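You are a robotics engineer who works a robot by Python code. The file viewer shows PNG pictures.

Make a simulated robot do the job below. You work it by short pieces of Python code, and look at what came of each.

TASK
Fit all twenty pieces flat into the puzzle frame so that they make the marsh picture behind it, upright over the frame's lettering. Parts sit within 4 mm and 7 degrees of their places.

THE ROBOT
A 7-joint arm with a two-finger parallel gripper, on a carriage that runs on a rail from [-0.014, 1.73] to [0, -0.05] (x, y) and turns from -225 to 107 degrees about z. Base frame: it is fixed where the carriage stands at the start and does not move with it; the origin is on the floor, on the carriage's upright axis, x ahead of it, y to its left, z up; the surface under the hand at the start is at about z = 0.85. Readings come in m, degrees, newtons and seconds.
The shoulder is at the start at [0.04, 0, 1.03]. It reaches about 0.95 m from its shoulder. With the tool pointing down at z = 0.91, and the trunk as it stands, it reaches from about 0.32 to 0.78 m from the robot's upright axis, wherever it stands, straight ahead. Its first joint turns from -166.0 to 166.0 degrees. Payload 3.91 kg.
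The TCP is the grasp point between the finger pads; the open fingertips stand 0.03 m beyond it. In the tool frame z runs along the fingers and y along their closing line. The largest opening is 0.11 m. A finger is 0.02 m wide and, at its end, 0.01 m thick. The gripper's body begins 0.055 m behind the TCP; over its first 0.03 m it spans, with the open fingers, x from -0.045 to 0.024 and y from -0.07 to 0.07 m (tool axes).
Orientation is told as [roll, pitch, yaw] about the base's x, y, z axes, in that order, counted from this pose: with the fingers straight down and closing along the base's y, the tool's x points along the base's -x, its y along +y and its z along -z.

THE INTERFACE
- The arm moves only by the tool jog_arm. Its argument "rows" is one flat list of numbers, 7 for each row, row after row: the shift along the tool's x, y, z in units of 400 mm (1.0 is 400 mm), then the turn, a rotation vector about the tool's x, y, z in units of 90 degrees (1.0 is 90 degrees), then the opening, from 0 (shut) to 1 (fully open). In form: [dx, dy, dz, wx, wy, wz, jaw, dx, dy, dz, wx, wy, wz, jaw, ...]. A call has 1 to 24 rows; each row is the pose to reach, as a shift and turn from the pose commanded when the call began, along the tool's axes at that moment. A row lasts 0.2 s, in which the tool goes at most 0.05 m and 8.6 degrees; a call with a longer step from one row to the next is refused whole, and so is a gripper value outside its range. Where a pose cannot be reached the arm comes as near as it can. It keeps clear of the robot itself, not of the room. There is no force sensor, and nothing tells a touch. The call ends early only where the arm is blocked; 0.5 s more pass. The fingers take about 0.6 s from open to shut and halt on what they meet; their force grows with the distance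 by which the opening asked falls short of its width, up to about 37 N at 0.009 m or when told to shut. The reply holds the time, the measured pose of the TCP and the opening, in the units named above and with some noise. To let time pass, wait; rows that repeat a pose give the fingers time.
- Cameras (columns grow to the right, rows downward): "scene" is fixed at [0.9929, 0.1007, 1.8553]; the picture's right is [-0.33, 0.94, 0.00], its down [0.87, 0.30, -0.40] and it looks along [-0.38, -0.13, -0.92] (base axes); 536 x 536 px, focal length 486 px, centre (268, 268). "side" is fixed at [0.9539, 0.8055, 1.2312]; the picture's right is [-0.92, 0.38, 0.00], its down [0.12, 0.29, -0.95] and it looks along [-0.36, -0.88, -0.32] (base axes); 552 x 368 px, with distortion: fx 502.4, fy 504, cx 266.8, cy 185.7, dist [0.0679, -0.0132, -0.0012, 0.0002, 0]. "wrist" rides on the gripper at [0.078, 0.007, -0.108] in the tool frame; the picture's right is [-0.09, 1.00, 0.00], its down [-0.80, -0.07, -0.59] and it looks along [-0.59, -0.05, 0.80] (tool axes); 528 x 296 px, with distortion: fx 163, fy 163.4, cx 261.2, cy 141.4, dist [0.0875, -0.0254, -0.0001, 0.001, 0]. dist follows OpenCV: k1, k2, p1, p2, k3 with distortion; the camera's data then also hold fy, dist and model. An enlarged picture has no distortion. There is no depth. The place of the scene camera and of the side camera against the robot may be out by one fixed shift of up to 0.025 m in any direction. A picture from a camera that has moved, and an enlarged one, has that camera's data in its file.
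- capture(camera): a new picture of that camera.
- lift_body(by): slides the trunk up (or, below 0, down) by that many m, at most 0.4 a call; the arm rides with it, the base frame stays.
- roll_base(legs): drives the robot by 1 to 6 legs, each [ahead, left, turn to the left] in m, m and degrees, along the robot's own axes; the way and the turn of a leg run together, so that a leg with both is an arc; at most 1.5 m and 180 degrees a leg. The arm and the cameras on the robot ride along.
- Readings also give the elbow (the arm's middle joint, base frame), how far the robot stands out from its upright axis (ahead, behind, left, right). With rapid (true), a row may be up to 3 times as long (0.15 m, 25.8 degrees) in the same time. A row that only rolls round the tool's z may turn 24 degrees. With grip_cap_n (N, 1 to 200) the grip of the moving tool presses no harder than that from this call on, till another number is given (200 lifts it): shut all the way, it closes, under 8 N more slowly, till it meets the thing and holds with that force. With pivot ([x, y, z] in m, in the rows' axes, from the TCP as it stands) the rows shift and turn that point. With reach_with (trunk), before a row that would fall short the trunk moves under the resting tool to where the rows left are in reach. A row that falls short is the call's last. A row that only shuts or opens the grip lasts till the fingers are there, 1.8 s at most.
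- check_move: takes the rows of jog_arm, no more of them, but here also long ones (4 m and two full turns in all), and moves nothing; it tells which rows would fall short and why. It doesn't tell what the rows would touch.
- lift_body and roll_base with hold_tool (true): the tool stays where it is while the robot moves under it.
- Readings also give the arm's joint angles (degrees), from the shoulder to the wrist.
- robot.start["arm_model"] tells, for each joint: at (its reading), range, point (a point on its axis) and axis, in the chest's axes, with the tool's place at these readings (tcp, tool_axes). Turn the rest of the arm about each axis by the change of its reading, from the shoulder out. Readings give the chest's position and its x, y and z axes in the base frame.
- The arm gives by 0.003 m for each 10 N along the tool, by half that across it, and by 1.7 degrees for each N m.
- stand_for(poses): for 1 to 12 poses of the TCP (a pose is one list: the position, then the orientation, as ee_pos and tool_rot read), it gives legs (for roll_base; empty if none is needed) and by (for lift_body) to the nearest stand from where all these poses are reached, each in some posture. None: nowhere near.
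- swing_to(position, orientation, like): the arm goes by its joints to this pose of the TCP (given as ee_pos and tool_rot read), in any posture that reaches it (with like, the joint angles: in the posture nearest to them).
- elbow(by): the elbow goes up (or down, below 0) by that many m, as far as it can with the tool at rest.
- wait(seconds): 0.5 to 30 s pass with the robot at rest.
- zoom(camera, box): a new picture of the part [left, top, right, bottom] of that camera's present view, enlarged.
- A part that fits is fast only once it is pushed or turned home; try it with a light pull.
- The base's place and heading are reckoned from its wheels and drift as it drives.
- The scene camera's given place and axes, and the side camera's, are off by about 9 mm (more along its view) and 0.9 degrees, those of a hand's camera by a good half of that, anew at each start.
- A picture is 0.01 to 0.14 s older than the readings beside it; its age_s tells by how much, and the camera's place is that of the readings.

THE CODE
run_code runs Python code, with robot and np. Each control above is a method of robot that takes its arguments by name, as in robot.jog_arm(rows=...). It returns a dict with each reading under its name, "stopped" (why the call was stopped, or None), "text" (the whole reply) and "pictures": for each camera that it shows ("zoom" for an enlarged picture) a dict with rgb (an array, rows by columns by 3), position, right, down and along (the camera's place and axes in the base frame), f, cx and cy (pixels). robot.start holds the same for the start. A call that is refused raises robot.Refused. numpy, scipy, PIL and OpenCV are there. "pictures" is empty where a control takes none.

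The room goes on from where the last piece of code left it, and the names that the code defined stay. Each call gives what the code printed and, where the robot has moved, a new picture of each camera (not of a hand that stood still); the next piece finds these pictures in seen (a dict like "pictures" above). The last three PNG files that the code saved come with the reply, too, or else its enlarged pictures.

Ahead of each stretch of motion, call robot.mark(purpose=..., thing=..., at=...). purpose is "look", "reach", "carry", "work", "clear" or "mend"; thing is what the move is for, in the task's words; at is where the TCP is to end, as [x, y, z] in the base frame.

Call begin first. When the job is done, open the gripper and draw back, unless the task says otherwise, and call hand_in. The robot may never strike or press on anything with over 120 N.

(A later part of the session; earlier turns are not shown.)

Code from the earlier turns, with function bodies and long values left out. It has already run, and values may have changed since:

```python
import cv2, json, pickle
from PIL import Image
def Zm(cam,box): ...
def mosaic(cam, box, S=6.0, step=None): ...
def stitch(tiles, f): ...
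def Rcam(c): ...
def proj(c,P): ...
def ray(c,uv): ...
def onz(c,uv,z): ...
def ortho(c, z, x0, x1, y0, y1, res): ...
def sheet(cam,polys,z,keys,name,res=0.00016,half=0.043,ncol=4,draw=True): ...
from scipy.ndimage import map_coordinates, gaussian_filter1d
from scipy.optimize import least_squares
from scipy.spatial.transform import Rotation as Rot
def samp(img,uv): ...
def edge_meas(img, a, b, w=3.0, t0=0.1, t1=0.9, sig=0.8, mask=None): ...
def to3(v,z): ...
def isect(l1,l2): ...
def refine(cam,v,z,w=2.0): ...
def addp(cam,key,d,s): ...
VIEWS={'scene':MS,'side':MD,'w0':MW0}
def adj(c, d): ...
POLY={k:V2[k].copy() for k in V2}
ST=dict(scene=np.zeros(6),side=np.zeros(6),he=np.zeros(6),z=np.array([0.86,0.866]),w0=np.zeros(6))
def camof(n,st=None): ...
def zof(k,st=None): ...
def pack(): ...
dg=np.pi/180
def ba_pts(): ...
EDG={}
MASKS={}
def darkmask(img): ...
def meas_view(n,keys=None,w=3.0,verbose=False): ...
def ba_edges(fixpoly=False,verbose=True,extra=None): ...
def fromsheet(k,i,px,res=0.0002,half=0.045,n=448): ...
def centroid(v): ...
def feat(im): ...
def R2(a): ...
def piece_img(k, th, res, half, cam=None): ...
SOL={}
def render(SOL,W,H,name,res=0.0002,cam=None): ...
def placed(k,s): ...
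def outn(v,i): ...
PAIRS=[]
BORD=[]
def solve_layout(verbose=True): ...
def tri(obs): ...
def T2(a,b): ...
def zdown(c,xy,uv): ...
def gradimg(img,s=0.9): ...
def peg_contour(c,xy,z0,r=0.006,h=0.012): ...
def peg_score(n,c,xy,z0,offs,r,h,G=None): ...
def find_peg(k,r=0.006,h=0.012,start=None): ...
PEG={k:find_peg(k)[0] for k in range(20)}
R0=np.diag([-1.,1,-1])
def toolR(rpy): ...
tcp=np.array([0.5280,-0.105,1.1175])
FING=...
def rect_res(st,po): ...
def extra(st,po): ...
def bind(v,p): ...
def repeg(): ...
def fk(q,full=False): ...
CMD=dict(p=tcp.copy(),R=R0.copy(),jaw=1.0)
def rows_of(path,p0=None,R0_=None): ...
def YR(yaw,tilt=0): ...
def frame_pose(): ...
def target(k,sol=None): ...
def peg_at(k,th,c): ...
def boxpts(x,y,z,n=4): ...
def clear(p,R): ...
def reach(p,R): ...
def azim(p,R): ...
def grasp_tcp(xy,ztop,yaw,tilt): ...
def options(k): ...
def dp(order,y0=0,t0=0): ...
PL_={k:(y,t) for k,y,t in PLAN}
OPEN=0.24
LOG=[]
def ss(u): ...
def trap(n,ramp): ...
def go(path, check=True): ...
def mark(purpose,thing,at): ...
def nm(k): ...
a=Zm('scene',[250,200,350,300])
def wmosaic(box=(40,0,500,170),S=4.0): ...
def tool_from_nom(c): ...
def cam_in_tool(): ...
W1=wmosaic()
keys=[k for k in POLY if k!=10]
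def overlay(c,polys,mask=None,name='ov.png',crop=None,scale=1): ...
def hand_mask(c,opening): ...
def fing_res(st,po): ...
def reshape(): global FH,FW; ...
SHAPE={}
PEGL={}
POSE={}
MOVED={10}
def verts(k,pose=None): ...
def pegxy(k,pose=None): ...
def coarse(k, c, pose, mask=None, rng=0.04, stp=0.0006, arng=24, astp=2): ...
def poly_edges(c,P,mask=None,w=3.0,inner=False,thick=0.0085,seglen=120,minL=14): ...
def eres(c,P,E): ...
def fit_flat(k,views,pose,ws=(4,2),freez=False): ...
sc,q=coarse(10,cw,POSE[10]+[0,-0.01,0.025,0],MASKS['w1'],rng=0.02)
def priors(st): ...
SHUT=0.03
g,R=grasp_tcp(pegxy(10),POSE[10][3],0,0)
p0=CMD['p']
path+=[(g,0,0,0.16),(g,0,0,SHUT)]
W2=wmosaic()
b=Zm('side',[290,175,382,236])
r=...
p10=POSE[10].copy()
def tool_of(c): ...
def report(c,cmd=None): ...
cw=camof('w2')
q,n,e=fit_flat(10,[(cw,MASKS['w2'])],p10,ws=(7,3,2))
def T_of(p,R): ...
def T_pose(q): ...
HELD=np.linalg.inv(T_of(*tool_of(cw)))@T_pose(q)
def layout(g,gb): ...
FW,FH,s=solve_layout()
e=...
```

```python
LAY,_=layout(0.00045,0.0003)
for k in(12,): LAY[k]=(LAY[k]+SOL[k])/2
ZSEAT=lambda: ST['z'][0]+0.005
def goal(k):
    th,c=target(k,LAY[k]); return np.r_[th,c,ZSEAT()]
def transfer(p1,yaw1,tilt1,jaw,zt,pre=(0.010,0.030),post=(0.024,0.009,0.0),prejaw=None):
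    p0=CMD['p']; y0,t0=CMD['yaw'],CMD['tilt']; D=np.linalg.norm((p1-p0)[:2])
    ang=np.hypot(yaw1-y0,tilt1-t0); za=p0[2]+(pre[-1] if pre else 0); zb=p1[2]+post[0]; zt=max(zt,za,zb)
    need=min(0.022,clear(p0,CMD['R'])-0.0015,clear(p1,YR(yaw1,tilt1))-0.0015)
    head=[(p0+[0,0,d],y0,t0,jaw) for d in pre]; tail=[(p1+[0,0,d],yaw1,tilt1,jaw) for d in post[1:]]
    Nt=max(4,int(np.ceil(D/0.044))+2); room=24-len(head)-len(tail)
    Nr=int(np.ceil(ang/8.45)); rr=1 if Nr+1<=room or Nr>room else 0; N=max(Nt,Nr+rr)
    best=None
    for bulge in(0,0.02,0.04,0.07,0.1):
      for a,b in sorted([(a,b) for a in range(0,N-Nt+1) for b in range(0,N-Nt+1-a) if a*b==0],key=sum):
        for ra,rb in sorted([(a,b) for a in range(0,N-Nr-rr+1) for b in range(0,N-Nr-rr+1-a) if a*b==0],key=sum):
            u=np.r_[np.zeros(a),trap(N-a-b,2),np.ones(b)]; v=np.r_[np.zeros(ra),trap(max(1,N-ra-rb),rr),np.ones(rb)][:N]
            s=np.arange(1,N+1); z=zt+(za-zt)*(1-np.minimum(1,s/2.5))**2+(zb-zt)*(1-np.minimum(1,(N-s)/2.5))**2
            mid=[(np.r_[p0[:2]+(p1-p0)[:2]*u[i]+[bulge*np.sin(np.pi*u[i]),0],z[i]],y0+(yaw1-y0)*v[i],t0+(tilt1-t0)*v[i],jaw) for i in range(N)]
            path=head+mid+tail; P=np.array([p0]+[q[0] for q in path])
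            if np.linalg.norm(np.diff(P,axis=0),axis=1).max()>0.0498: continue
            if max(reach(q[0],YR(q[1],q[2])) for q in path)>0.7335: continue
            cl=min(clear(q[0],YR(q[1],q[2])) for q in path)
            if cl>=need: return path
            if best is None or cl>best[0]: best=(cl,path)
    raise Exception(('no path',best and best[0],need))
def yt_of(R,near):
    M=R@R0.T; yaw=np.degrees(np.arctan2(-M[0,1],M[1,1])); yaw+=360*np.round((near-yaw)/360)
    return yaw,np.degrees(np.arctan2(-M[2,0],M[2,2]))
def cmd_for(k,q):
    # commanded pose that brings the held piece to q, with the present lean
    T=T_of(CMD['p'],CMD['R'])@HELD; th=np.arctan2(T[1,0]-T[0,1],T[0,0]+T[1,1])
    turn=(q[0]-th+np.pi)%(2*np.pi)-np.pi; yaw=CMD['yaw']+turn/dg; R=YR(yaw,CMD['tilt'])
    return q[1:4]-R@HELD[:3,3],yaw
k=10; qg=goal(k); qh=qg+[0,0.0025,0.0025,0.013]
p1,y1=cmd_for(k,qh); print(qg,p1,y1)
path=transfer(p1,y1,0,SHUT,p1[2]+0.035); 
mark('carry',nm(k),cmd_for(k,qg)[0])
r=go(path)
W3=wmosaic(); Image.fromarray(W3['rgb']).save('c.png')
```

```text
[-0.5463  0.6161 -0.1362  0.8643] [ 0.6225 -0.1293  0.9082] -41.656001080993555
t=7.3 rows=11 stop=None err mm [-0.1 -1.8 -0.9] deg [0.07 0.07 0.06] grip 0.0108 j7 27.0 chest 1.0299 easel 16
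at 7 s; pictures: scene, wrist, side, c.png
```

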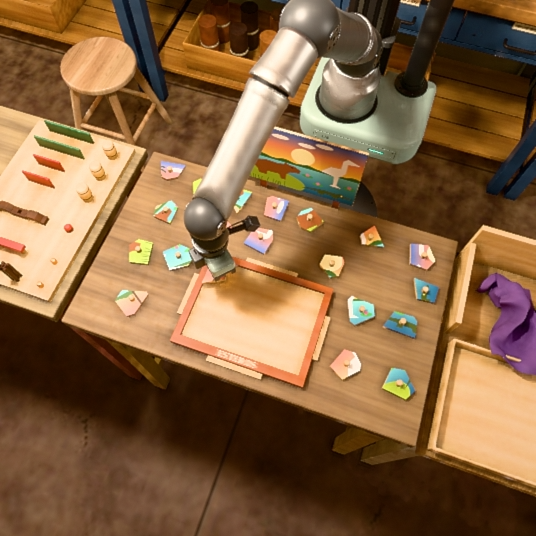

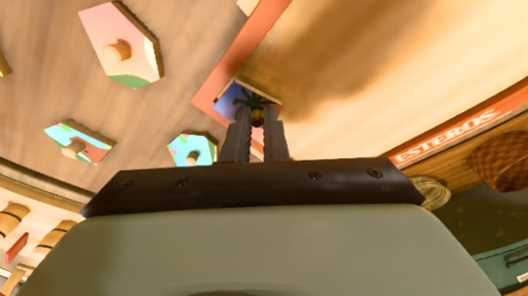

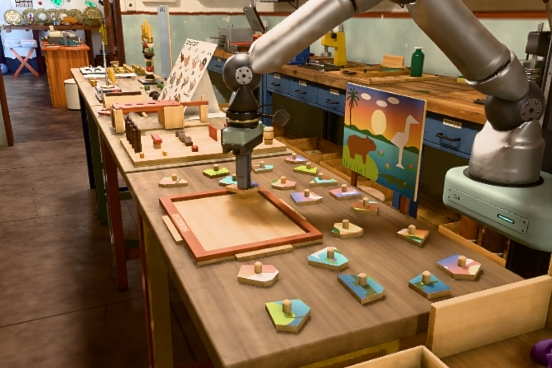

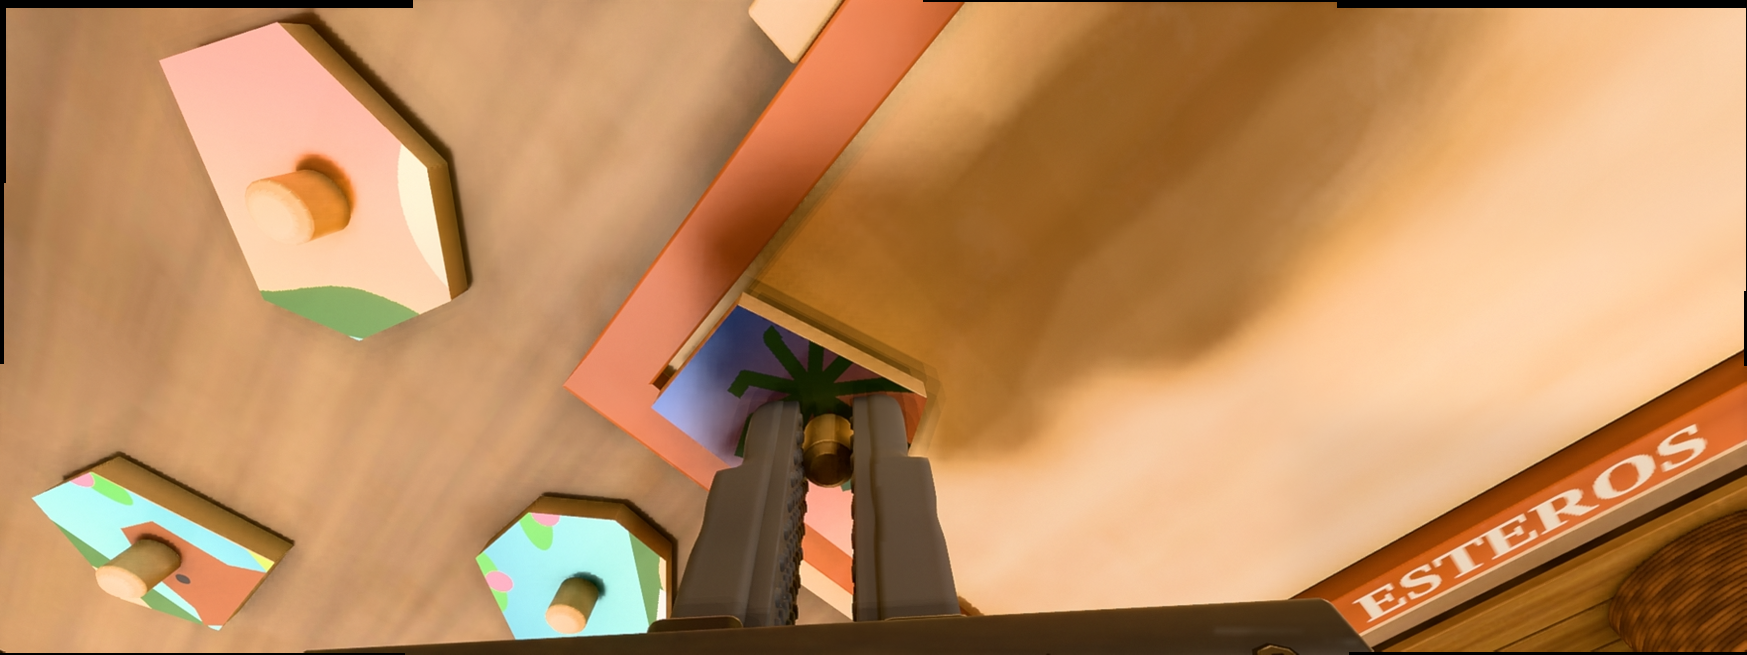

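```python
def meas_view(n,keys=None,w=3.0):
    c=camof(n); out=[]
    for k in (keys if keys is not None else POLY):
        P=to3(POLY[k],zof(k))
        for i,p,wt in poly_edges_any(c,P,MASKS.get(n),w,inner=(k=='fi')): out.append((k,i,p,wt,0))
    EDG[n]=out; return len(out)
def poly_edges_any(c,P,mask,w,inner=False,thick=0.009,seglen=130):
    # like poly_edges, but cuts the edges in space so that long ones work too
    m=len(P); out=[]; H,W=c['rgb'].shape[:2]; al=Rcam(c)[2]
    for i in range(m):
        A,B=P[i],P[(i+1)%m]; L3=np.linalg.norm(B-A); n3=np.r_[outn(P[:,:2],i),0]*(-1 if inner else 1)
        mid=(A+B)/2; dist=np.linalg.norm(mid-c['position']); ns=max(1,int(np.ceil(L3*c['f']/dist/seglen)))
        e0=min(0.15,0.0012/L3); ts=np.linspace(e0,1-e0,ns+1)
        for t0,t1 in zip(ts[:-1],ts[1:]):
            S=np.array([A+(B-A)*t0,A+(B-A)*t1])
            if ((S-c['position'])@al<0.03).any(): continue
            a,b=proj(c,S); L=np.linalg.norm(b-a); mm=(a+b)/2
            if L<10 or not(-30<mm[0]<W+30 and -30<mm[1]<H+30): continue
            d=(b-a)/L; nn=np.array([-d[1],d[0]]); M=S.mean(0); u=proj(c,M)
            sgn=np.sign((proj(c,M+1e-4*n3)-u)@nn); side=(proj(c,M-[0,0,thick])-u)@nn*sgn
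            if -0.5<side<4.0: continue
            e=edge_meas(c['rgb'],a,b,w,0,1,mask=mask)
            if e is None or e['good']<0.7 or np.abs(e['off']).max()>w or e['L']<8: continue
            out.append((i,e['p'],(1.0 if side<0 else 0.7)*min(1,np.sqrt(e['L']/40))))
    return out
def lres(c,A,B,p):
    # pixel distance of measured points p (n,2,2) from the images of lines A-B (n,3)
    R=Rcam(c); N=np.cross((A-c['position'])@R.T,(B-c['position'])@R.T); N/=np.linalg.norm(N[:,:2],axis=1)[:,None]
    return (p[...,0]-c['cx'])*N[:,None,0]+(p[...,1]-c['cy'])*N[:,None,1]+c['f']*N[:,None,2]
def eres(c,P,E):
    if not E: return np.zeros(0)
    ia=np.array([e[0] for e in E]); return (lres(c,P[ia],P[(ia+1)%len(P)],np.array([e[1] for e in E]))*np.array([e[2] for e in E])[:,None]).ravel()
poly_edges=lambda c,P,mask=None,w=3.0,inner=False: poly_edges_any(c,P,mask,w,inner)
def held_verts(k,H): return to3(SHAPE[k],0)@H[:3,:3].T+H[:3,3]
def cam_tool_view(c):
    p,R=cam_in_tool(); return dict(c,position=p,right=R[:,0],down=R[:,1],along=R[:,2])
def mask_held(c,m,k,H,grow=5):
    P=held_verts(k,H); P=np.vstack([P,P-H[:3,2]*0.009]); uv=proj(cam_tool_view(c),P)
    z=np.full_like(m,255); cv2.fillConvexPoly(z,cv2.convexHull(np.round(uv).astype(np.int32)),0)
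    return np.minimum(m,cv2.erode(z,np.ones((grow,grow),np.uint8)))
def mask_pegs(c,m,ks):
    m=m.copy(); a=np.linspace(0,2*np.pi,12,endpoint=False)
    for k in ks:
        xy=pegxy(k)+0.0066*np.c_[np.cos(a),np.sin(a)]; P=np.vstack([to3(xy,POSE[k][3]),to3(xy,POSE[k][3]+0.0145)])
        if (((P-c['position'])@Rcam(c)[2])<0.02).any(): continue
        uv=proj(c,P)
        if np.abs(uv).max()<1e4: cv2.fillConvexPoly(m,cv2.convexHull(np.round(uv).astype(np.int32)),0)
    return m
def ba_edges(verbose=True,extra=None):
    x,un=pack(); x0=x.copy(); keys=list(POLY); off={};o=0
    for k in keys: off[k]=o; o+=len(POLY[k])
    isf=np.concatenate([[k in('fi','fo')]*len(POLY[k]) for k in keys]); D={}
    for n,E in EDG.items():
        if E: D[n]=(np.array([off[e[0]]+e[1] for e in E]),np.array([off[e[0]]+(e[1]+1)%len(POLY[e[0]]) for e in E]),np.array([e[2] for e in E]),np.array([e[3] for e in E]))
    npo=2*o
    def res(x):
        st,po=un(x); A=np.c_[x[-npo:].reshape(-1,2),np.where(isf,st['z'][1],st['z'][0])]
        return {n:lres(camof(n,st),A[ia],A[ib],p)*w[:,None] for n,(ia,ib,p,w) in D.items()},st,po
    def f(x):
        r,st,po=res(x)
        return np.concatenate([v.ravel()/0.5 for n,v in r.items()]+[priors(st),(x[-npo:]-x0[-npo:])/0.02]+([extra(st,po)] if extra else []))
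    nE=sum(2*len(v[0]) for v in D.values())
    for it in range(4):
        r0=f(x); J=np.array([(f(x+1e-6*np.eye(1,len(x),j)[0])-r0)/1e-6 for j in range(len(x))]).T; w=np.ones(len(r0))
        if it>0: w[:nE]=1/np.sqrt(1+(r0[:nE]/1.5)**2)
        x=x-np.linalg.lstsq(J*w[:,None],r0*w,rcond=None)[0]
    r,st,po=res(x); ST.update(st);POLY.update(po)
    if verbose:
        sd=un(np.sqrt(np.diag(np.linalg.inv((J*w[:,None]).T@(J*w[:,None])))))[0]
        print({n:(len(r[n]),round(float(np.sqrt((r[n]**2).mean())),2)) for n in r})
        for k in ST:
            if k not in('scene','side'): print(k,ST[k],'+-',sd[k])
    return r
VIEWS['w3']=W3; ST['w3']=np.zeros(6); HM=hand_mask(W3,0.0108); MASKS['w3']=mask_held(W3,HM,10,HELD)
for w in(6,3): meas_view('w3',keys,w=w); r=ba_edges(extra=extra,verbose=w<4)
reshape(); LAY,_=layout(0.00045,0.0003); LAY[12]=(LAY[12]+SOL[12])/2
def fit_held(k,c,mask,H,ws=(4,2),sig=(0.003,0.003,0.00015,0.25*dg,0.25*dg,0.1)):
    Tt=T_of(*tool_of(c)); T0=Tt@H
    def TT(x):
        T=T0.copy(); T[:3,:3]=Rot.from_rotvec(x[3:]).as_matrix()@T0[:3,:3]; T[:3,3]+=x[:3]; return T
    x=np.zeros(6)
    for w in ws:
        E=poly_edges(c,held_verts(k,TT(x)),mask,w)
        s=least_squares(lambda x:np.r_[eres(c,held_verts(k,TT(x)),E)/0.4,x/sig],x,loss='soft_l1',x_scale=[.001]*3+[.02]*3); x=s.x
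    return TT(x),np.linalg.inv(Tt)@TT(x),x,sorted(set(e[0] for e in E)),round(float(np.sqrt((s.fun[:-6]**2).mean())*0.4),2)
def pose_of(T): return np.r_[np.arctan2(T[1,0]-T[0,1],T[0,0]+T[1,1]),T[:3,3]]
def dq(q,g): d=q-g; return np.round(np.r_[((d[0]+np.pi)%(2*np.pi)-np.pi)/dg,d[1:]*1000],2)
# redo the in-hand pose with the refined calibration
cw=camof('w2'); q,n,e=fit_flat(10,[(cw,MASKS['w2'])],np.r_[POSE[10][:3],ST['z'][0]]); HELD=np.linalg.inv(T_of(*tool_of(cw)))@T_pose(q)
cw=camof('w3'); T,H2,x,ee,e=fit_held(10,cw,HM,HELD); print(x,ee,e,'tool err',report(cw),'piece-goal',dq(pose_of(T),goal(10)), T[:3,2])
_=overlay(cw,[(verts(k),(255,0,0)) for k in POSE if k!=10]+[(to3(POLY[k],zof(k)),(255,0,0)) for k in('fi','fo')]+[(held_verts(10,T),(0,255,0))],None)
```

```text
{'scene': (113, 0.19), 'side': (119, 0.23), 'w0': (86, 0.21), 'w1': (44, 0.18), 'w2': (27, 0.11), 'w3': (25, 0.58)}
he [ 0.0024  0.0033  0.0057 -0.0076  0.0065 -0.0136] +- [0.0004 0.0004 0.0004 0.001  0.0011 0.0013]
z [0.8593 0.8653] +- [0.0005 0.0005]
w0 [-0.0002  0.0001  0.0002 -0.0016 -0.0001  0.    ] +- [0.0003 0.0003 0.0003 0.001  0.0009 0.0009]
fg [ 0.0096  0.0559 -0.     -0.0002  0.    ] +- [0.0001 0.0001 0.0003 0.0003 0.0003]
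w1 [ 0.0004  0.0006  0.     -0.0003 -0.0004 -0.0036] +- [0.0002 0.0002 0.0002 0.0011 0.0009 0.0009]
w2 [ 0.     -0.0002 -0.0002  0.0008 -0.0006  0.0026] +- [0.0003 0.0003 0.0002 0.0011 0.001  0.0009]
w3 [-0.0002 -0.0005  0.0001  0.0008  0.0013  0.0006] +- [0.0003 0.0003 0.0003 0.0011 0.001  0.0009]
[-0.      0.     -0.      0.001  -0.0002  0.0025] [0, 1, 2] 0.08 tool err [-0.43 -1.27  0.07  0.02 -0.02 -0.07] piece-goal [ 0.09  1.74  1.45 12.92] [ 0.0036 -0.0048  1.    ]
at 7 s; pictures: ov.png
```

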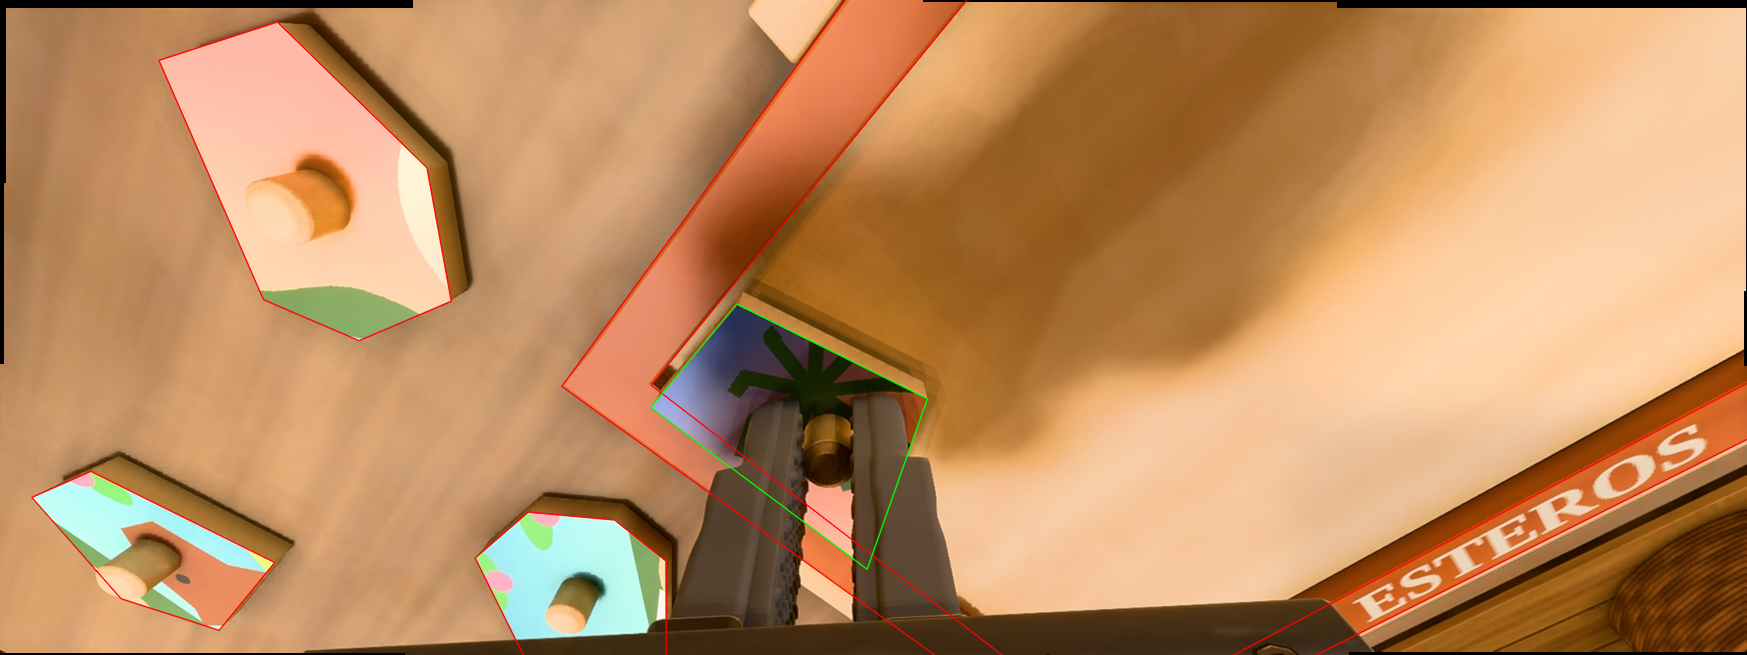

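```python
def pnp(W,opening,held=None,skip=(),ws=(6,3,2),c_init=None):
    HM=hand_mask(W,opening); m=HM if held is None else mask_held(W,HM,held,HELD)
    c0=adj(W,ST['he']); x=np.zeros(6)
    objs=[(k,verts(k),1.0) for k in POSE if k!=held and k not in skip]+[(k,to3(POLY[k],zof(k)),0.35) for k in('fi','fo')]
    for w in ws:
        c=adj(c0,x); mm=mask_pegs(c,m,[k for k in POSE if k!=held and k not in skip]); A=[];B=[];p=[];wt=[];ks=[]
        for k,P,ww in objs:
            for i,pp,w_ in poly_edges(c,P,mm,w,inner=(k=='fi')):
                A.append(P[i]);B.append(P[(i+1)%len(P)]);p.append(pp);wt.append(w_*ww);ks.append(k)
        A,B,p,wt=map(np.array,(A,B,p,wt))
        if len(A)==0: return c0,HM,'none'
        s=least_squares(lambda x:np.r_[(lres(adj(c0,x),A,B,p)*wt[:,None]).ravel()/0.4,x/([0.0005]*3+[0.12*dg]*3)],x,loss='cauchy',f_scale=1.5,x_scale=[.001]*3+[.005]*3); x=s.x
    rr=s.fun[:-6]*0.4; sd=np.sqrt(np.diag(np.linalg.inv(s.jac.T@s.jac)))
    return adj(c0,x),HM,f"pnp n={len(A)} rms={np.sqrt((rr**2).mean()):.2f} d={np.round(x[:3]*1000,1)} {np.round(x[3:]/dg,2)} sd={sd[:3].max()*1000:.2f}"
TRACK=[]
def look_held(k,opening=0.0108,save=True):
    global HELD,LASTW
    W=wmosaic(); c,HM,info=pnp(W,opening,k); LASTW=(W,c,HM)
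    T,H2,x,ee,e=fit_held(k,c,HM,HELD); HELD=H2; q=pose_of(T)
    TRACK.append((dict(CMD),report(c),LOG[-1][1]['joint angles']))
    print(info,'| held moved',np.round(x[:3]*1000,2),np.round(x[3:]/dg,2),ee,e,'| tool err',report(c),'| piece-goal',dq(q,goal(k)))
    if save: overlay(c,[(verts(j),(255,0,0)) for j in POSE if j!=k]+[(to3(POLY['fi'],zof('fi')),(255,0,0)),(held_verts(k,T),(0,255,0))],None,crop=(430,60,1230,655),scale=1.25)
    return q
HELD=H2; q=pose_of(T); qg=goal(10)
def shifted(q,q2,jaw=None):
    # command that moves the held piece from its measured pose q to q2
    da=(q2[0]-q[0]+np.pi)%(2*np.pi)-np.pi; off=CMD['R']@HELD[:3,3]
    p=CMD['p']+(q2[1:]-q[1:])+off-Rot.from_euler('z',da).apply(off)
    return (p,CMD['yaw']+da/dg,CMD['tilt'],CMD['jaw'] if jaw is None else jaw)
qi=np.r_[qg[0],q[1:3],qg[3]]
path=[shifted(q,qi+[0,0,0,0.008]),shifted(q,qi+[0,0,0,0.003]),shifted(q,qg+[0,0,0,0.0008]),shifted(q,qg+[0,0,0,-0.0003])]
r=go(path); q=look_held(10)
```

```text
t=8.4 rows=4 stop=None err mm [-0.3 -1.8  0.9] deg [ 0.07 -0.07  0.15] grip 0.0108 j7 26.8 chest 1.0299 easel 168
pnp n=26 rms=0.16 d=[-0.6 -0.5 -1.4] [ 0.03  0.02 -0.04] sd=0.12 | held moved [ 0.07  0.03 -0.04] [ 0.08 -0.03 -0.08] [0, 1, 2] 0.13 | tool err [-0.53 -0.95  1.29 -0.01 -0.16  0.04] | piece-goal [0.04 0.05 0.33 0.87]
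at 8 s; pictures: scene, wrist, side, ov.png
```

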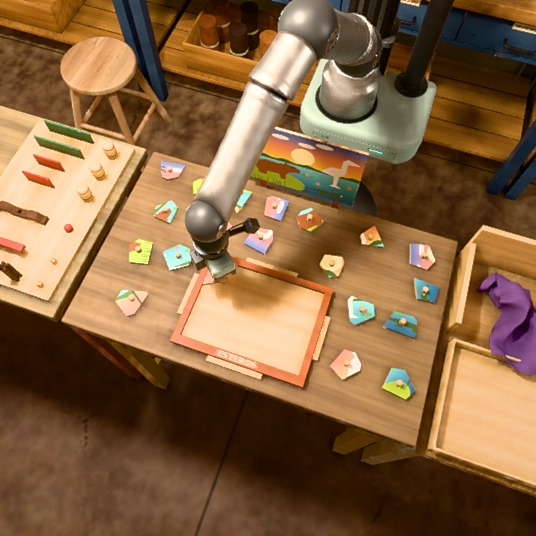

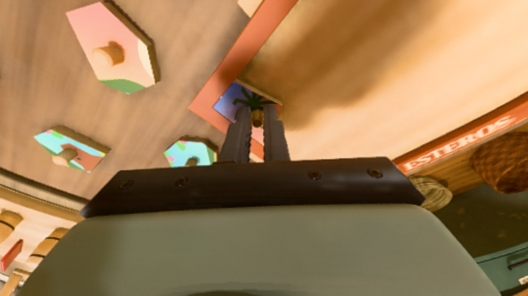

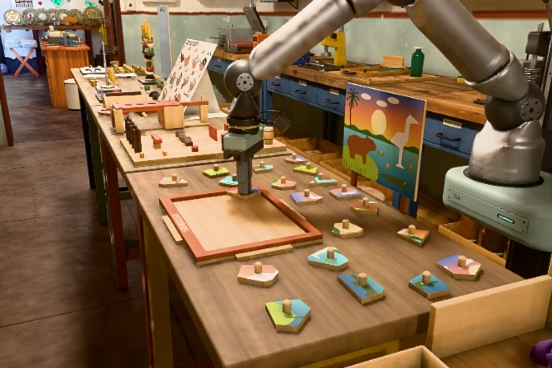

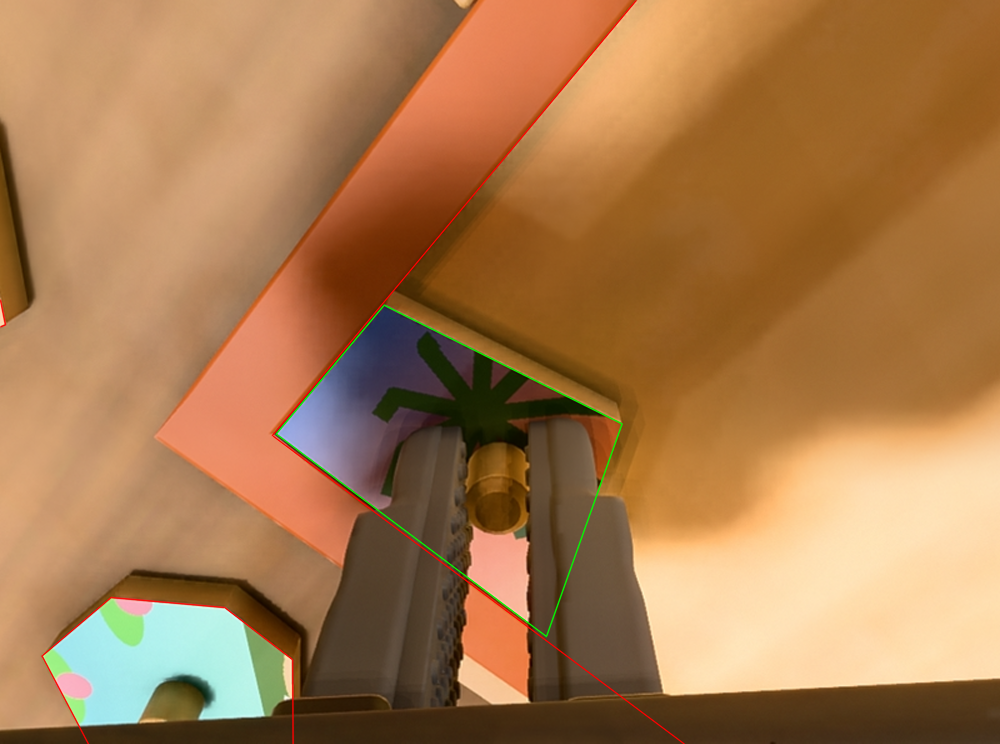

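```python
ZSEAT=lambda: ST['z'][0]+0.006
TIP=0.0025
PLACED=[]
def release(k,q):
    p=CMD['p'];y,t=CMD['yaw'],CMD['tilt']
    mark('clear',nm(k),p+[0,0,0.026])
    r=go([(p,y,t,OPEN),(p+[0,0,0.010],y,t,OPEN),(p+[0,0,0.026],y,t,OPEN)])
    POSE[k]=np.r_[q[:3],ZSEAT()]; MOVED.add(k)
    if k not in PLACED: PLACED.append(k)
BIAS=np.array([0.0002,0.0012,0.0003])
def reach_hover(k):
    yaw,tilt=PL_[k]; g,R=grasp_tcp(pegxy(k),POSE[k][3],yaw,tilt); h=g+BIAS+[0,0,0.022]
    path=transfer(h,yaw,tilt,OPEN,max(CMD['p'][2]+0.008,h[2]+0.016),pre=(),post=(0.008,0.0))
    mark('reach',nm(k),g); return go(path)
release(10,q); r=reach_hover(0)
# print edges of each piece, in its own frame
def edgels(k):
    cs=camof('scene'); c=centroid(POLY[k])[0]; res=0.0002; half=0.046; z=ST['z'][0]
    im=ortho(cs,z,c[0]-half,c[0]+half,c[1]-half,c[1]+half,res); gy,gx=gradimg(im,1.5)   # gx along rows
    Sxx=(gx*gx).sum(2);Syy=(gy*gy).sum(2);Sxy=(gx*gy).sum(2); mag=np.sqrt(Sxx+Syy); an=0.5*np.arctan2(2*Sxy,Sxx-Syy)
    I,J=np.nonzero(mag>7); n=np.c_[np.cos(an[I,J]),np.sin(an[I,J])]; ij=np.c_[I,J].astype(float)
    m0=mag[I,J]; mp=map_coordinates(mag,(ij+n).T,order=1); mm=map_coordinates(mag,(ij-n).T,order=1)
    ok=(m0>mp)&(m0>=mm); ij=ij+n*(0.5*(mm-mp)/np.minimum(mm-2*m0+mp,-1e-6))[:,None]
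    P=(ij+0.5)*res-half; v=SHAPE[k]
    for i in range(len(v)): ok&=((P-v[i])@outn(v,i))<-0.0016
    d=(c-cs['position'][:2])/(cs['position'][2]-z)*0.0145
    ok&=(np.linalg.norm(P-PEGL[k]-d,axis=1)>0.008)&(np.linalg.norm(P-PEGL[k],axis=1)>0.0085)&(np.linalg.norm(P-PEGL[k]-[0.001,0.005],axis=1)>0.009)
    if k in(1,3):
        hs=cv2.GaussianBlur(im,(0,0),1).astype(int); dark=((hs.max(2)<135)&(hs.max(2)-hs.min(2)<60)).astype(np.uint8)
        dark=cv2.dilate(cv2.morphologyEx(dark,cv2.MORPH_OPEN,np.ones((9,9),np.uint8)),np.ones((21,21),np.uint8)); ok&=dark[I,J]==0
    col=gx[I,J]*n[:,:1]+gy[I,J]*n[:,1:]; col/=np.linalg.norm(col,axis=1)[:,None]
    P,n,col=P[ok],n[ok],col[ok]; _,u=np.unique(np.round(P/0.0009).astype(int),axis=0,return_index=True)
    return P[u],n[u],col[u]
EL={k:edgels(k) for k in range(20)}; print({k:len(EL[k][0]) for k in EL})
def tex_meas(c,k,T,mask,w):
    P,n,col=EL[k]; H,W=c['rgb'].shape[:2]
    A=to3(P,0)@T[:3,:3].T+T[:3,3]; t=to3(np.c_[-n[:,1],n[:,0]],0)@T[:3,:3].T; N=to3(n,0)@T[:3,:3].T
    e=(np.zeros(0,int),np.zeros((0,2)),np.zeros((0,2)))
    if len(P)==0 or ((A-c['position'])@Rcam(c)[2]<0.03).any(): return e
    uv=proj(c,A); tt=proj(c,A+1e-4*t)-uv; tt/=np.linalg.norm(tt,axis=1)[:,None]; nn=np.c_[-tt[:,1],tt[:,0]]
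    sN=((proj(c,A+1e-4*N)-uv)*nn).sum(1); nn*=np.sign(sN)[:,None]
    st=0.25; os_=np.arange(-w-3,w+3+1e-6,st); S=uv[:,None]+os_[None,:,None]*nn[:,None]
    ok=((S[...,0]>2)&(S[...,0]<W-2)&(S[...,1]>2)&(S[...,1]<H-2)).all(1)&(np.abs(sN)*10>0.9)
    if not ok.any(): return e
    if mask is not None: ok&=samp(mask,S).min(1)>200
    Pf=(samp(c['rgb'],S)*2+samp(c['rgb'],S+tt[:,None])+samp(c['rgb'],S-tt[:,None]))/4
    Gc=gaussian_filter1d(Pf,0.8/st,axis=1,order=1)/st; G=(Gc*col[:,None]).sum(2)
    Gm=np.where(np.abs(os_)<=w,G,-1); u=Gm.argmax(1); i=np.arange(len(u)); g0=G[i,u]; gp=G[i,u+1]; gm=G[i,u-1]
    ok&=(g0>4)&(g0>=gp)&(g0>=gm)&(g0>0.7*np.linalg.norm(Gc[i,u],axis=1))
    o=os_[u]+st*0.5*(gm-gp)/np.minimum(gm-2*g0+gp,-1e-6)
    return np.nonzero(ok)[0],(uv+o[:,None]*nn)[ok],nn[ok]
def tex_res(c,k,T,M):
    if len(M[0])==0: return np.zeros(0)
    return ((proj(c,to3(EL[k][0][M[0]],0)@T[:3,:3].T+T[:3,3])-M[1])*M[2]).sum(1)*min(0.5,3.0/np.sqrt(len(M[0])))
def busy_edges(k):
    # edges that lie against a wall or a placed neighbour
    if k=='fi': return set(i for i,s in enumerate((0,3,1,2)) if any(b[0] in PLACED and b[2]==s for b in BORD))
    if k not in PLACED: return set()
    return set([b[1] for b in BORD if b[0]==k]+[i for a,i,b,j in PAIRS if a==k and b in PLACED]+[j for a,i,b,j in PAIRS if b==k and a in PLACED])
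def fit_flat(k,views,pose,ws=(4,2),freez=False,sig=(0.3,0.01,0.01)):
    q=np.array(pose,float); be=busy_edges(k)
    for w in ws:
        Es=[[e for e in poly_edges(c,verts(k,q),m,w) if e[0] not in be] for c,m in views]; Ms=[tex_meas(c,k,T_pose(q),m,w) for c,m in views]
        def f(x): return np.concatenate([np.r_[eres(c,verts(k,x),E),tex_res(c,k,T_pose(x),M)]/0.4 for (c,m),E,M in zip(views,Es,Ms)]+[(x-pose)/np.r_[sig,0.01 if freez else 1e-6]])
        s=least_squares(f,q,loss='soft_l1',f_scale=0.7,x_scale=[0.02,.001,.001,.001]); q=s.x
    n=[(len(E),len(M[0])) for E,M in zip(Es,Ms)]; rr=s.fun[:-4]*0.4
    return q,n,(round(float(np.sqrt((rr**2).mean())),2) if len(rr) else None)
def pnp(W,opening,held=None,skip=(),ws=(6,3,2)):
    HM=hand_mask(W,opening); m=HM if held is None else mask_held(W,HM,held,HELD)
    c0=adj(W,ST['he']); x=np.zeros(6); ks=[k for k in POSE if k!=held and k not in skip]
    objs=[(k,verts(k),1.0) for k in ks]+[(k,to3(POLY[k],zof(k)),0.35) for k in('fi','fo')]
    for w in ws:
        c=adj(c0,x); mm=mask_pegs(c,m,ks); A=[];B=[];p=[];wt=[]
        for k,P,ww in objs:
            be=busy_edges(k)
            for i,pp,w_ in poly_edges(c,P,mm,w,inner=(k=='fi')):
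                if i not in be: A.append(P[i]);B.append(P[(i+1)%len(P)]);p.append(pp);wt.append(w_*ww)
        A,B,p,wt=map(np.array,(A,B,p,wt)); TP=[np.zeros((0,3))];TU=[np.zeros((0,2))];TN=[np.zeros((0,2))]
        for k in ks:
            T=T_pose(POSE[k]); M=tex_meas(c,k,T,mm,w)
            if len(M[0])>5: TP.append(to3(EL[k][0][M[0]],0)@T[:3,:3].T+T[:3,3]);TU.append(M[1]);TN.append(M[2]*min(0.5,3/np.sqrt(len(M[0]))))
        TP,TU,TN=map(np.vstack,(TP,TU,TN))
        if len(A)==0: return c0,HM,'pnp none'
        def f(x):
            c=adj(c0,x); return np.r_[(lres(c,A,B,p)*wt[:,None]).ravel()/0.4,((proj(c,TP)-TU)*TN).sum(1)/0.4,x/([0.0005]*3+[0.12*dg]*3)]
        s=least_squares(f,x,loss='cauchy',f_scale=1.2,x_scale=[.001]*3+[.005]*3); x=s.x
    rr=s.fun[:-6]*0.4; sd=np.sqrt(np.diag(np.linalg.inv(s.jac.T@s.jac)))
    return adj(c0,x),HM,f"pnp n={len(A)}+{len(TP)} rms={np.sqrt((rr**2).mean()):.2f} d={np.round(x[:3]*1000,1)} {np.round(x[3:]/dg,2)} sd={sd[:3].max()*1000:.2f}"
def scene_box(P,mg=6):
    uv=proj(adj(robot.start['pictures']['scene'],ST['scene']),P); return [*(uv.min(0)-mg),*(uv.max(0)+mg)]
def survey(ks=None,ws=(4,2),update=True):
    global SV
    SV=adj(stitch(mosaic('scene',[178,248,330,388]),486*6),ST['scene']); m=mask_pegs(SV,np.full(SV['rgb'].shape[:2],255,np.uint8),PLACED)
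    for k in (ks or PLACED):
        q,n,e=fit_flat(k,[(SV,m)],POSE[k],ws=ws,sig=(2*dg,0.002,0.002)); good=n[0][1]>0.4*len(EL[k][0]) and e<0.4
        d=dq(q,POSE[k])
        if k==PLACED[-1] or not good or np.abs(d).max()>0.25: print(' survey',k,n,len(EL[k][0]),e,'moved',d[:3],'vs goal',dq(q,goal(k))[:3],'' if good else 'NOT SEEN')
        if good and update: POSE[k]=q
def look_pick(k,ws=(5,3,2)):
    global LASTW
    W=wmosaic(); c,HM,info=pnp(W,OPEN*0.11+0.001,None,skip=(k,)); LASTW=(W,c,HM)
    m=mask_pegs(c,HM,[k]); q,n,e=fit_flat(k,[(c,m)],POSE[k],ws=ws)
    TRACK.append((dict(CMD),report(c),LOG[-1][1]['joint angles']))
    print(info,'| tool err',report(c),'| piece',k,n,len(EL[k][0]),e,'moved',dq(q,POSE[k]))
    return q,c,(n[0][0]>=3 and n[0][1]>0.25*len(EL[k][0]) and e<0.5)
q,cw,ok=look_pick(0); survey()
_=overlay(cw,[(verts(j),(255,0,0)) for j in POSE]+[(verts(0,q),(0,255,0))],None,name='ov.png'); Image.fromarray(SV['rgb']).save('sv.png')
```

```text
t=9.8 rows=3 stop=None err mm [-0.9 -1.   0.5] deg [0.   0.   0.15] grip 0.0265 j7 26.8 chest 1.0299 easel 168
t=12.2 rows=10 stop=None err mm [-1.2  1.3 -0.8] deg [ 0.09 -0.05  0.  ] grip 0.0265 j7 -16.4 chest 1.0299 easel 49
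{0: 125, 1: 215, 2: 122, 3: 97, 4: 103, 5: 79, 6: 113, 7: 191, 8: 81, 9: 80, 10: 282, 11: 120, 12: 75, 13: 319, 14: 222, 15: 192, 16: 173, 17: 152, 18: 53, 19: 130}
pnp n=19+399 rms=0.17 d=[ 0.6  0.3 -0.5] [ 0.02 -0.03  0.09] sd=0.14 | tool err [-0.1   0.25 -0.28  0.06 -0.04  0.15] | piece 0 [(5, 71)] 125 0.23 moved [-0.08  0.07  0.16 -0.  ]
 survey 10 [(2, 264)] 282 0.03 moved [-0.16 -0.15  0.03] vs goal [-0.12 -0.1   0.36]
at 12 s; pictures: scene, wrist, side, ov.png, sv.png
```

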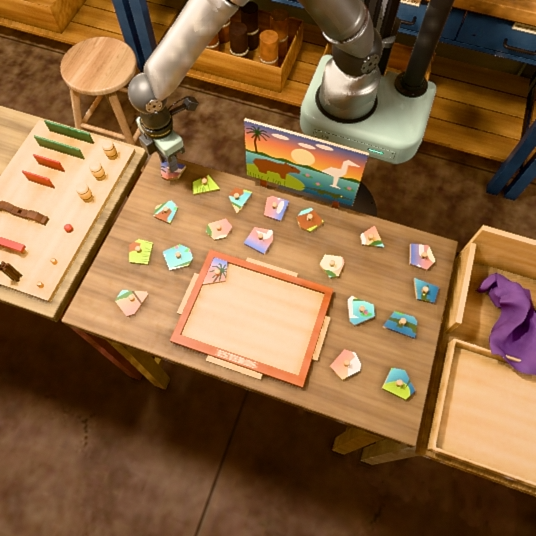

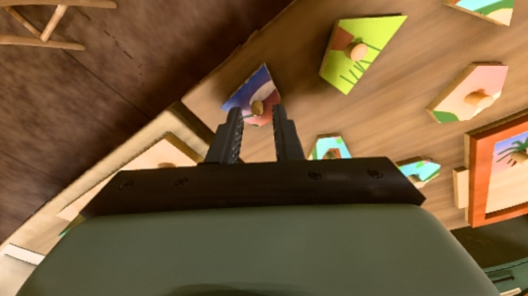

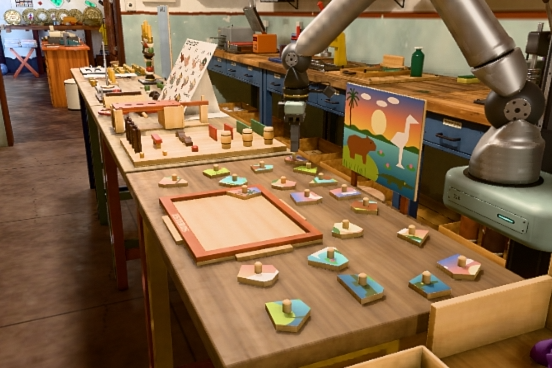

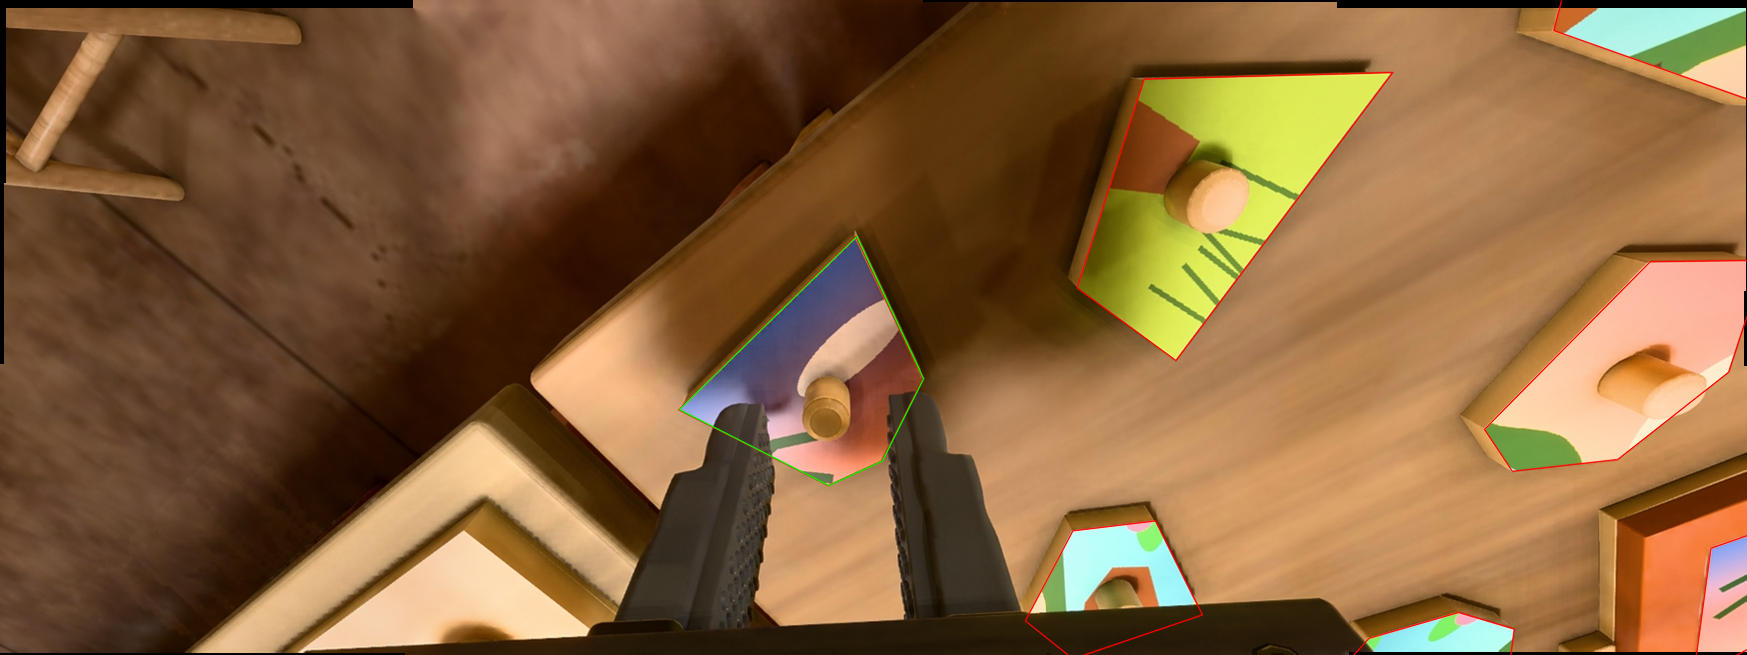

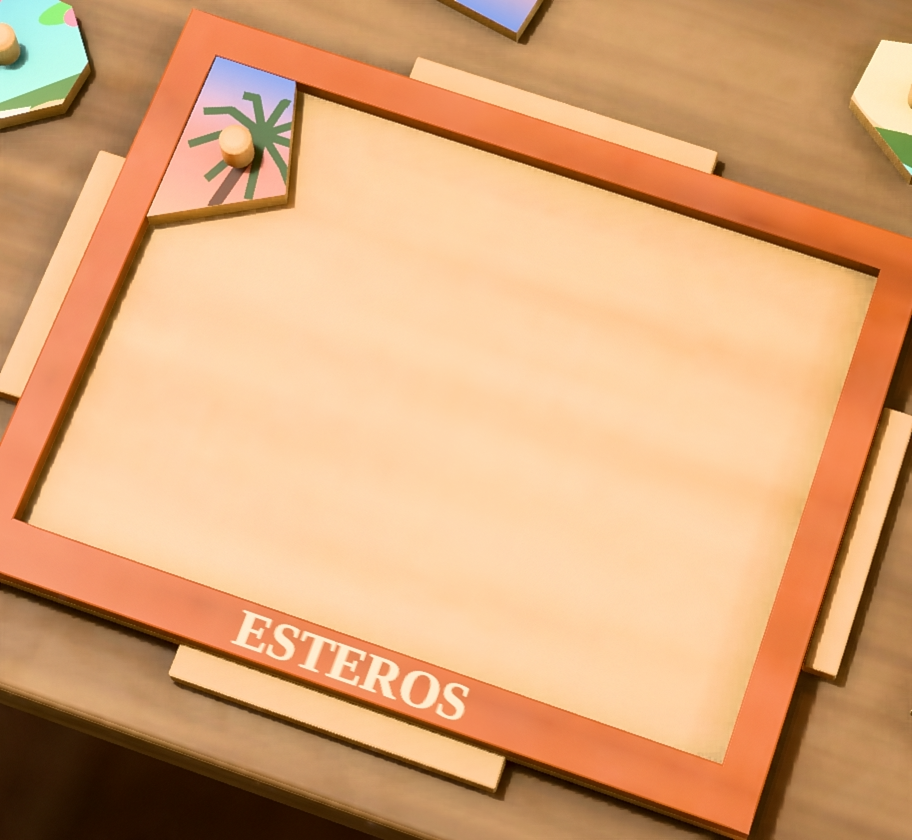

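```python
from scipy.optimize import minimize
def sep(a,b):
    return max(max(((b-a[i])@outn(a,i)).min() for i in range(len(a))),max(((a-b[j])@outn(b,j)).min() for j in range(len(b))))
def gaps(k,q):
    v=verts(k,q)[:,:2]; fi=POLY['fi']; g={}
    for i in range(4):
        d=-((v-fi[i])@outn(fi,i)).max()
        if d<0.012: g['w%d'%i]=d
    for j in PLACED:
        if j!=k and np.linalg.norm(POSE[j][1:3]-q[1:3])<0.1:
            d=sep(v,verts(j)[:,:2])
            if d<0.012: g[j]=d
    return g
def showg(k,q): return {j:round(float(d*1000),2) for j,d in gaps(k,q).items()}
def final_pose(k):
    g=goal(k)
    def cost(x):
        q=g+[x[0]*dg,x[1]/1000,x[2]/1000,0]; G=np.array(list(gaps(k,q).values()))*1000
        return 4*x[0]**2+x[1]**2+x[2]**2+100*(np.minimum(G-0.25,0)**2).sum()
    x=minimize(cost,np.zeros(3),method='Nelder-Mead',options=dict(xatol=0.01,fatol=1e-4,initial_simplex=np.vstack([np.zeros(3),np.eye(3)*0.3]))).x
    return g+[x[0]*dg,x[1]/1000,x[2]/1000,0]
def entry_pose(k,qf,want=1.8):
    def cost(x):
        G=np.array(list(gaps(k,qf+[0,x[0]/1000,x[1]/1000,0]).values()))*1000
        return 0.015*(x[0]**2+x[1]**2)+np.log(np.exp(-G*4).sum()+np.exp(-want*4))/4
    x=minimize(cost,np.ones(2)*0.5,method='Nelder-Mead',options=dict(xatol=0.02,fatol=1e-4,initial_simplex=np.array([[0,0],[1,0],[0,1.]]))).x
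    return qf+[0,x[0]/1000,x[1]/1000,0]
def fit_held(k,c,mask,H,ws=(4,2),sig=(0.003,0.003,0.00015,0.25*dg,0.25*dg,0.1)):
    Tt=T_of(*tool_of(c)); T0=Tt@H
    def TT(x):
        T=T0.copy(); T[:3,:3]=Rot.from_rotvec(x[3:]).as_matrix()@T0[:3,:3]; T[:3,3]+=x[:3]; return T
    x=np.zeros(6); be=set()
    if T0[2,3]<ZSEAT()+0.004 and T0[0,3]>0.585 and abs(T0[1,3]+0.025)<0.13:
        PLACED.append(k); be=busy_edges(k); PLACED.pop()
    for w in ws:
        E=[e for e in poly_edges(c,held_verts(k,TT(x)),mask,w) if e[0] not in be]; M=tex_meas(c,k,TT(x),mask,w)
        s=least_squares(lambda x:np.r_[eres(c,held_verts(k,TT(x)),E)/0.4,tex_res(c,k,TT(x),M)/0.4,x/sig,((np.linalg.inv(Tt)@TT(x)-H)@np.r_[PEGL[k],0,1])[:2]/0.0005],x,loss='soft_l1',x_scale=[.001]*3+[.02]*3); x=s.x
    return TT(x),np.linalg.inv(Tt)@TT(x),x,(sorted(set(e[0] for e in E)),len(M[0])),round(float(np.sqrt((s.fun[:-8]**2).mean())*0.4),2)
def grab(k,q,c):
    global HELD
    POSE[k]=q; MOVED.add(k); yaw,tilt=CMD['yaw'],CMD['tilt']; g,R=grasp_tcp(pegxy(k),q[3],yaw,tilt)
    g=g-report(c)[:3]/1000*[1,1,0.5]; p0=CMD['p']; assert np.linalg.norm((g-p0)[:2])<0.005
    mark('reach',nm(k),g)
    r=go([(np.r_[g[:2],p0[2]+(g[2]-p0[2])*b_],yaw,tilt,OPEN) for b_ in(0.35,0.8,1)]+[(g,yaw,tilt,0.16),(g,yaw,tilt,SHUT)])
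    assert 0.009<r['grip_width']<0.0125,r['grip_width']
    W=wmosaic(); c,HM,info=pnp(W,0.0108,None,skip=(k,)); Tt=T_of(*tool_of(c))
    # the pads centre the peg
    q0=q.copy(); py=(np.linalg.inv(Tt)@np.r_[pegxy(k),q[3]+0.008,1])[1]; q0[1:3]-=Tt[:2,1]*py
    q2,n,e=fit_flat(k,[(c,mask_pegs(c,HM,[k]))],q0,ws=(5,3,2),sig=(0.1,0.001,0.001)); HELD=np.linalg.inv(Tt)@T_pose(q2); POSE[k]=q2
    TRACK.append((dict(CMD),report(c),LOG[-1][1]['joint angles']))
    print(info,'| tool err',report(c),'| gripped',n,e,'moved',dq(q2,q),'peg in tool',np.round((HELD@np.r_[PEGL[k],0.008,1])[:3]*1000,1))
    assert e<0.6
def carry(k,hz=0.0115):
    global QF,QE
    QF=final_pose(k); QE=entry_pose(k,QF); print('final',dq(QF,goal(k)),showg(k,QF),'entry',dq(QE,QF),showg(k,QE))
    p1,y1=cmd_for(k,QE+[0,0,0,hz]); p1=p1+BIAS*[1,1,0]
    path=transfer(p1,y1,CMD['tilt'],SHUT,p1[2]+0.032,post=(0.022,0.008,0.0))
    mark('carry',nm(k),cmd_for(k,QF)[0]); go(path)
    q=look_held(k); print('  hover gaps',showg(k,q),'vs entry',dq(q,QE)); return q
grab(0,q,cw); q=carry(0)
```

```text
t=14.0 rows=5 stop=None err mm [ 0.5 -1.2 -1. ] deg [ 0.04 -0.14  0.1 ] grip 0.0107 j7 -16.7 chest 1.0299 easel 119
pnp n=14+254 rms=0.18 d=[0.1 0.4 0.1] [ 0.18 -0.03 -0.07] sd=0.26 | tool err [ 0.91 -0.49  0.    0.05  0.08  0.18] | gripped [(5, 49)] 0.35 moved [ 0.22  0.16 -0.24 -0.  ] peg in tool [ 1.   0.  24.6]
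final [-0.02  0.02  0.27  0.  ] {'w0': 0.25, 10: 0.25} entry [0.   2.08 2.83 0.  ] {'w0': 2.35, 10: 2.36}
t=17.1 rows=14 stop=None err mm [ 1.7 -1.8 -0.8] deg [ 0.02 -0.14 -0.05] grip 0.0107 j7 28.3 chest 1.0298 easel 34
pnp n=19+380 rms=0.07 d=[ 0.5 -1.6 -0.3] [ 0.06 -0.04 -0.02] sd=0.13 | held moved [ 0.08 -0.3  -0.46] [-0.06  0.35 -0.2 ] ([0, 2, 4], 49) 0.22 | tool err [ 1.18 -1.61 -0.91  0.03 -0.07  0.02] | piece-goal [-0.2   3.6   2.41 10.13]
  hover gaps {'w0': 3.75, 10: 1.35} vs entry [-0.18  1.5  -0.69 10.13]
at 17 s; pictures: scene, wrist, side, ov.png
```

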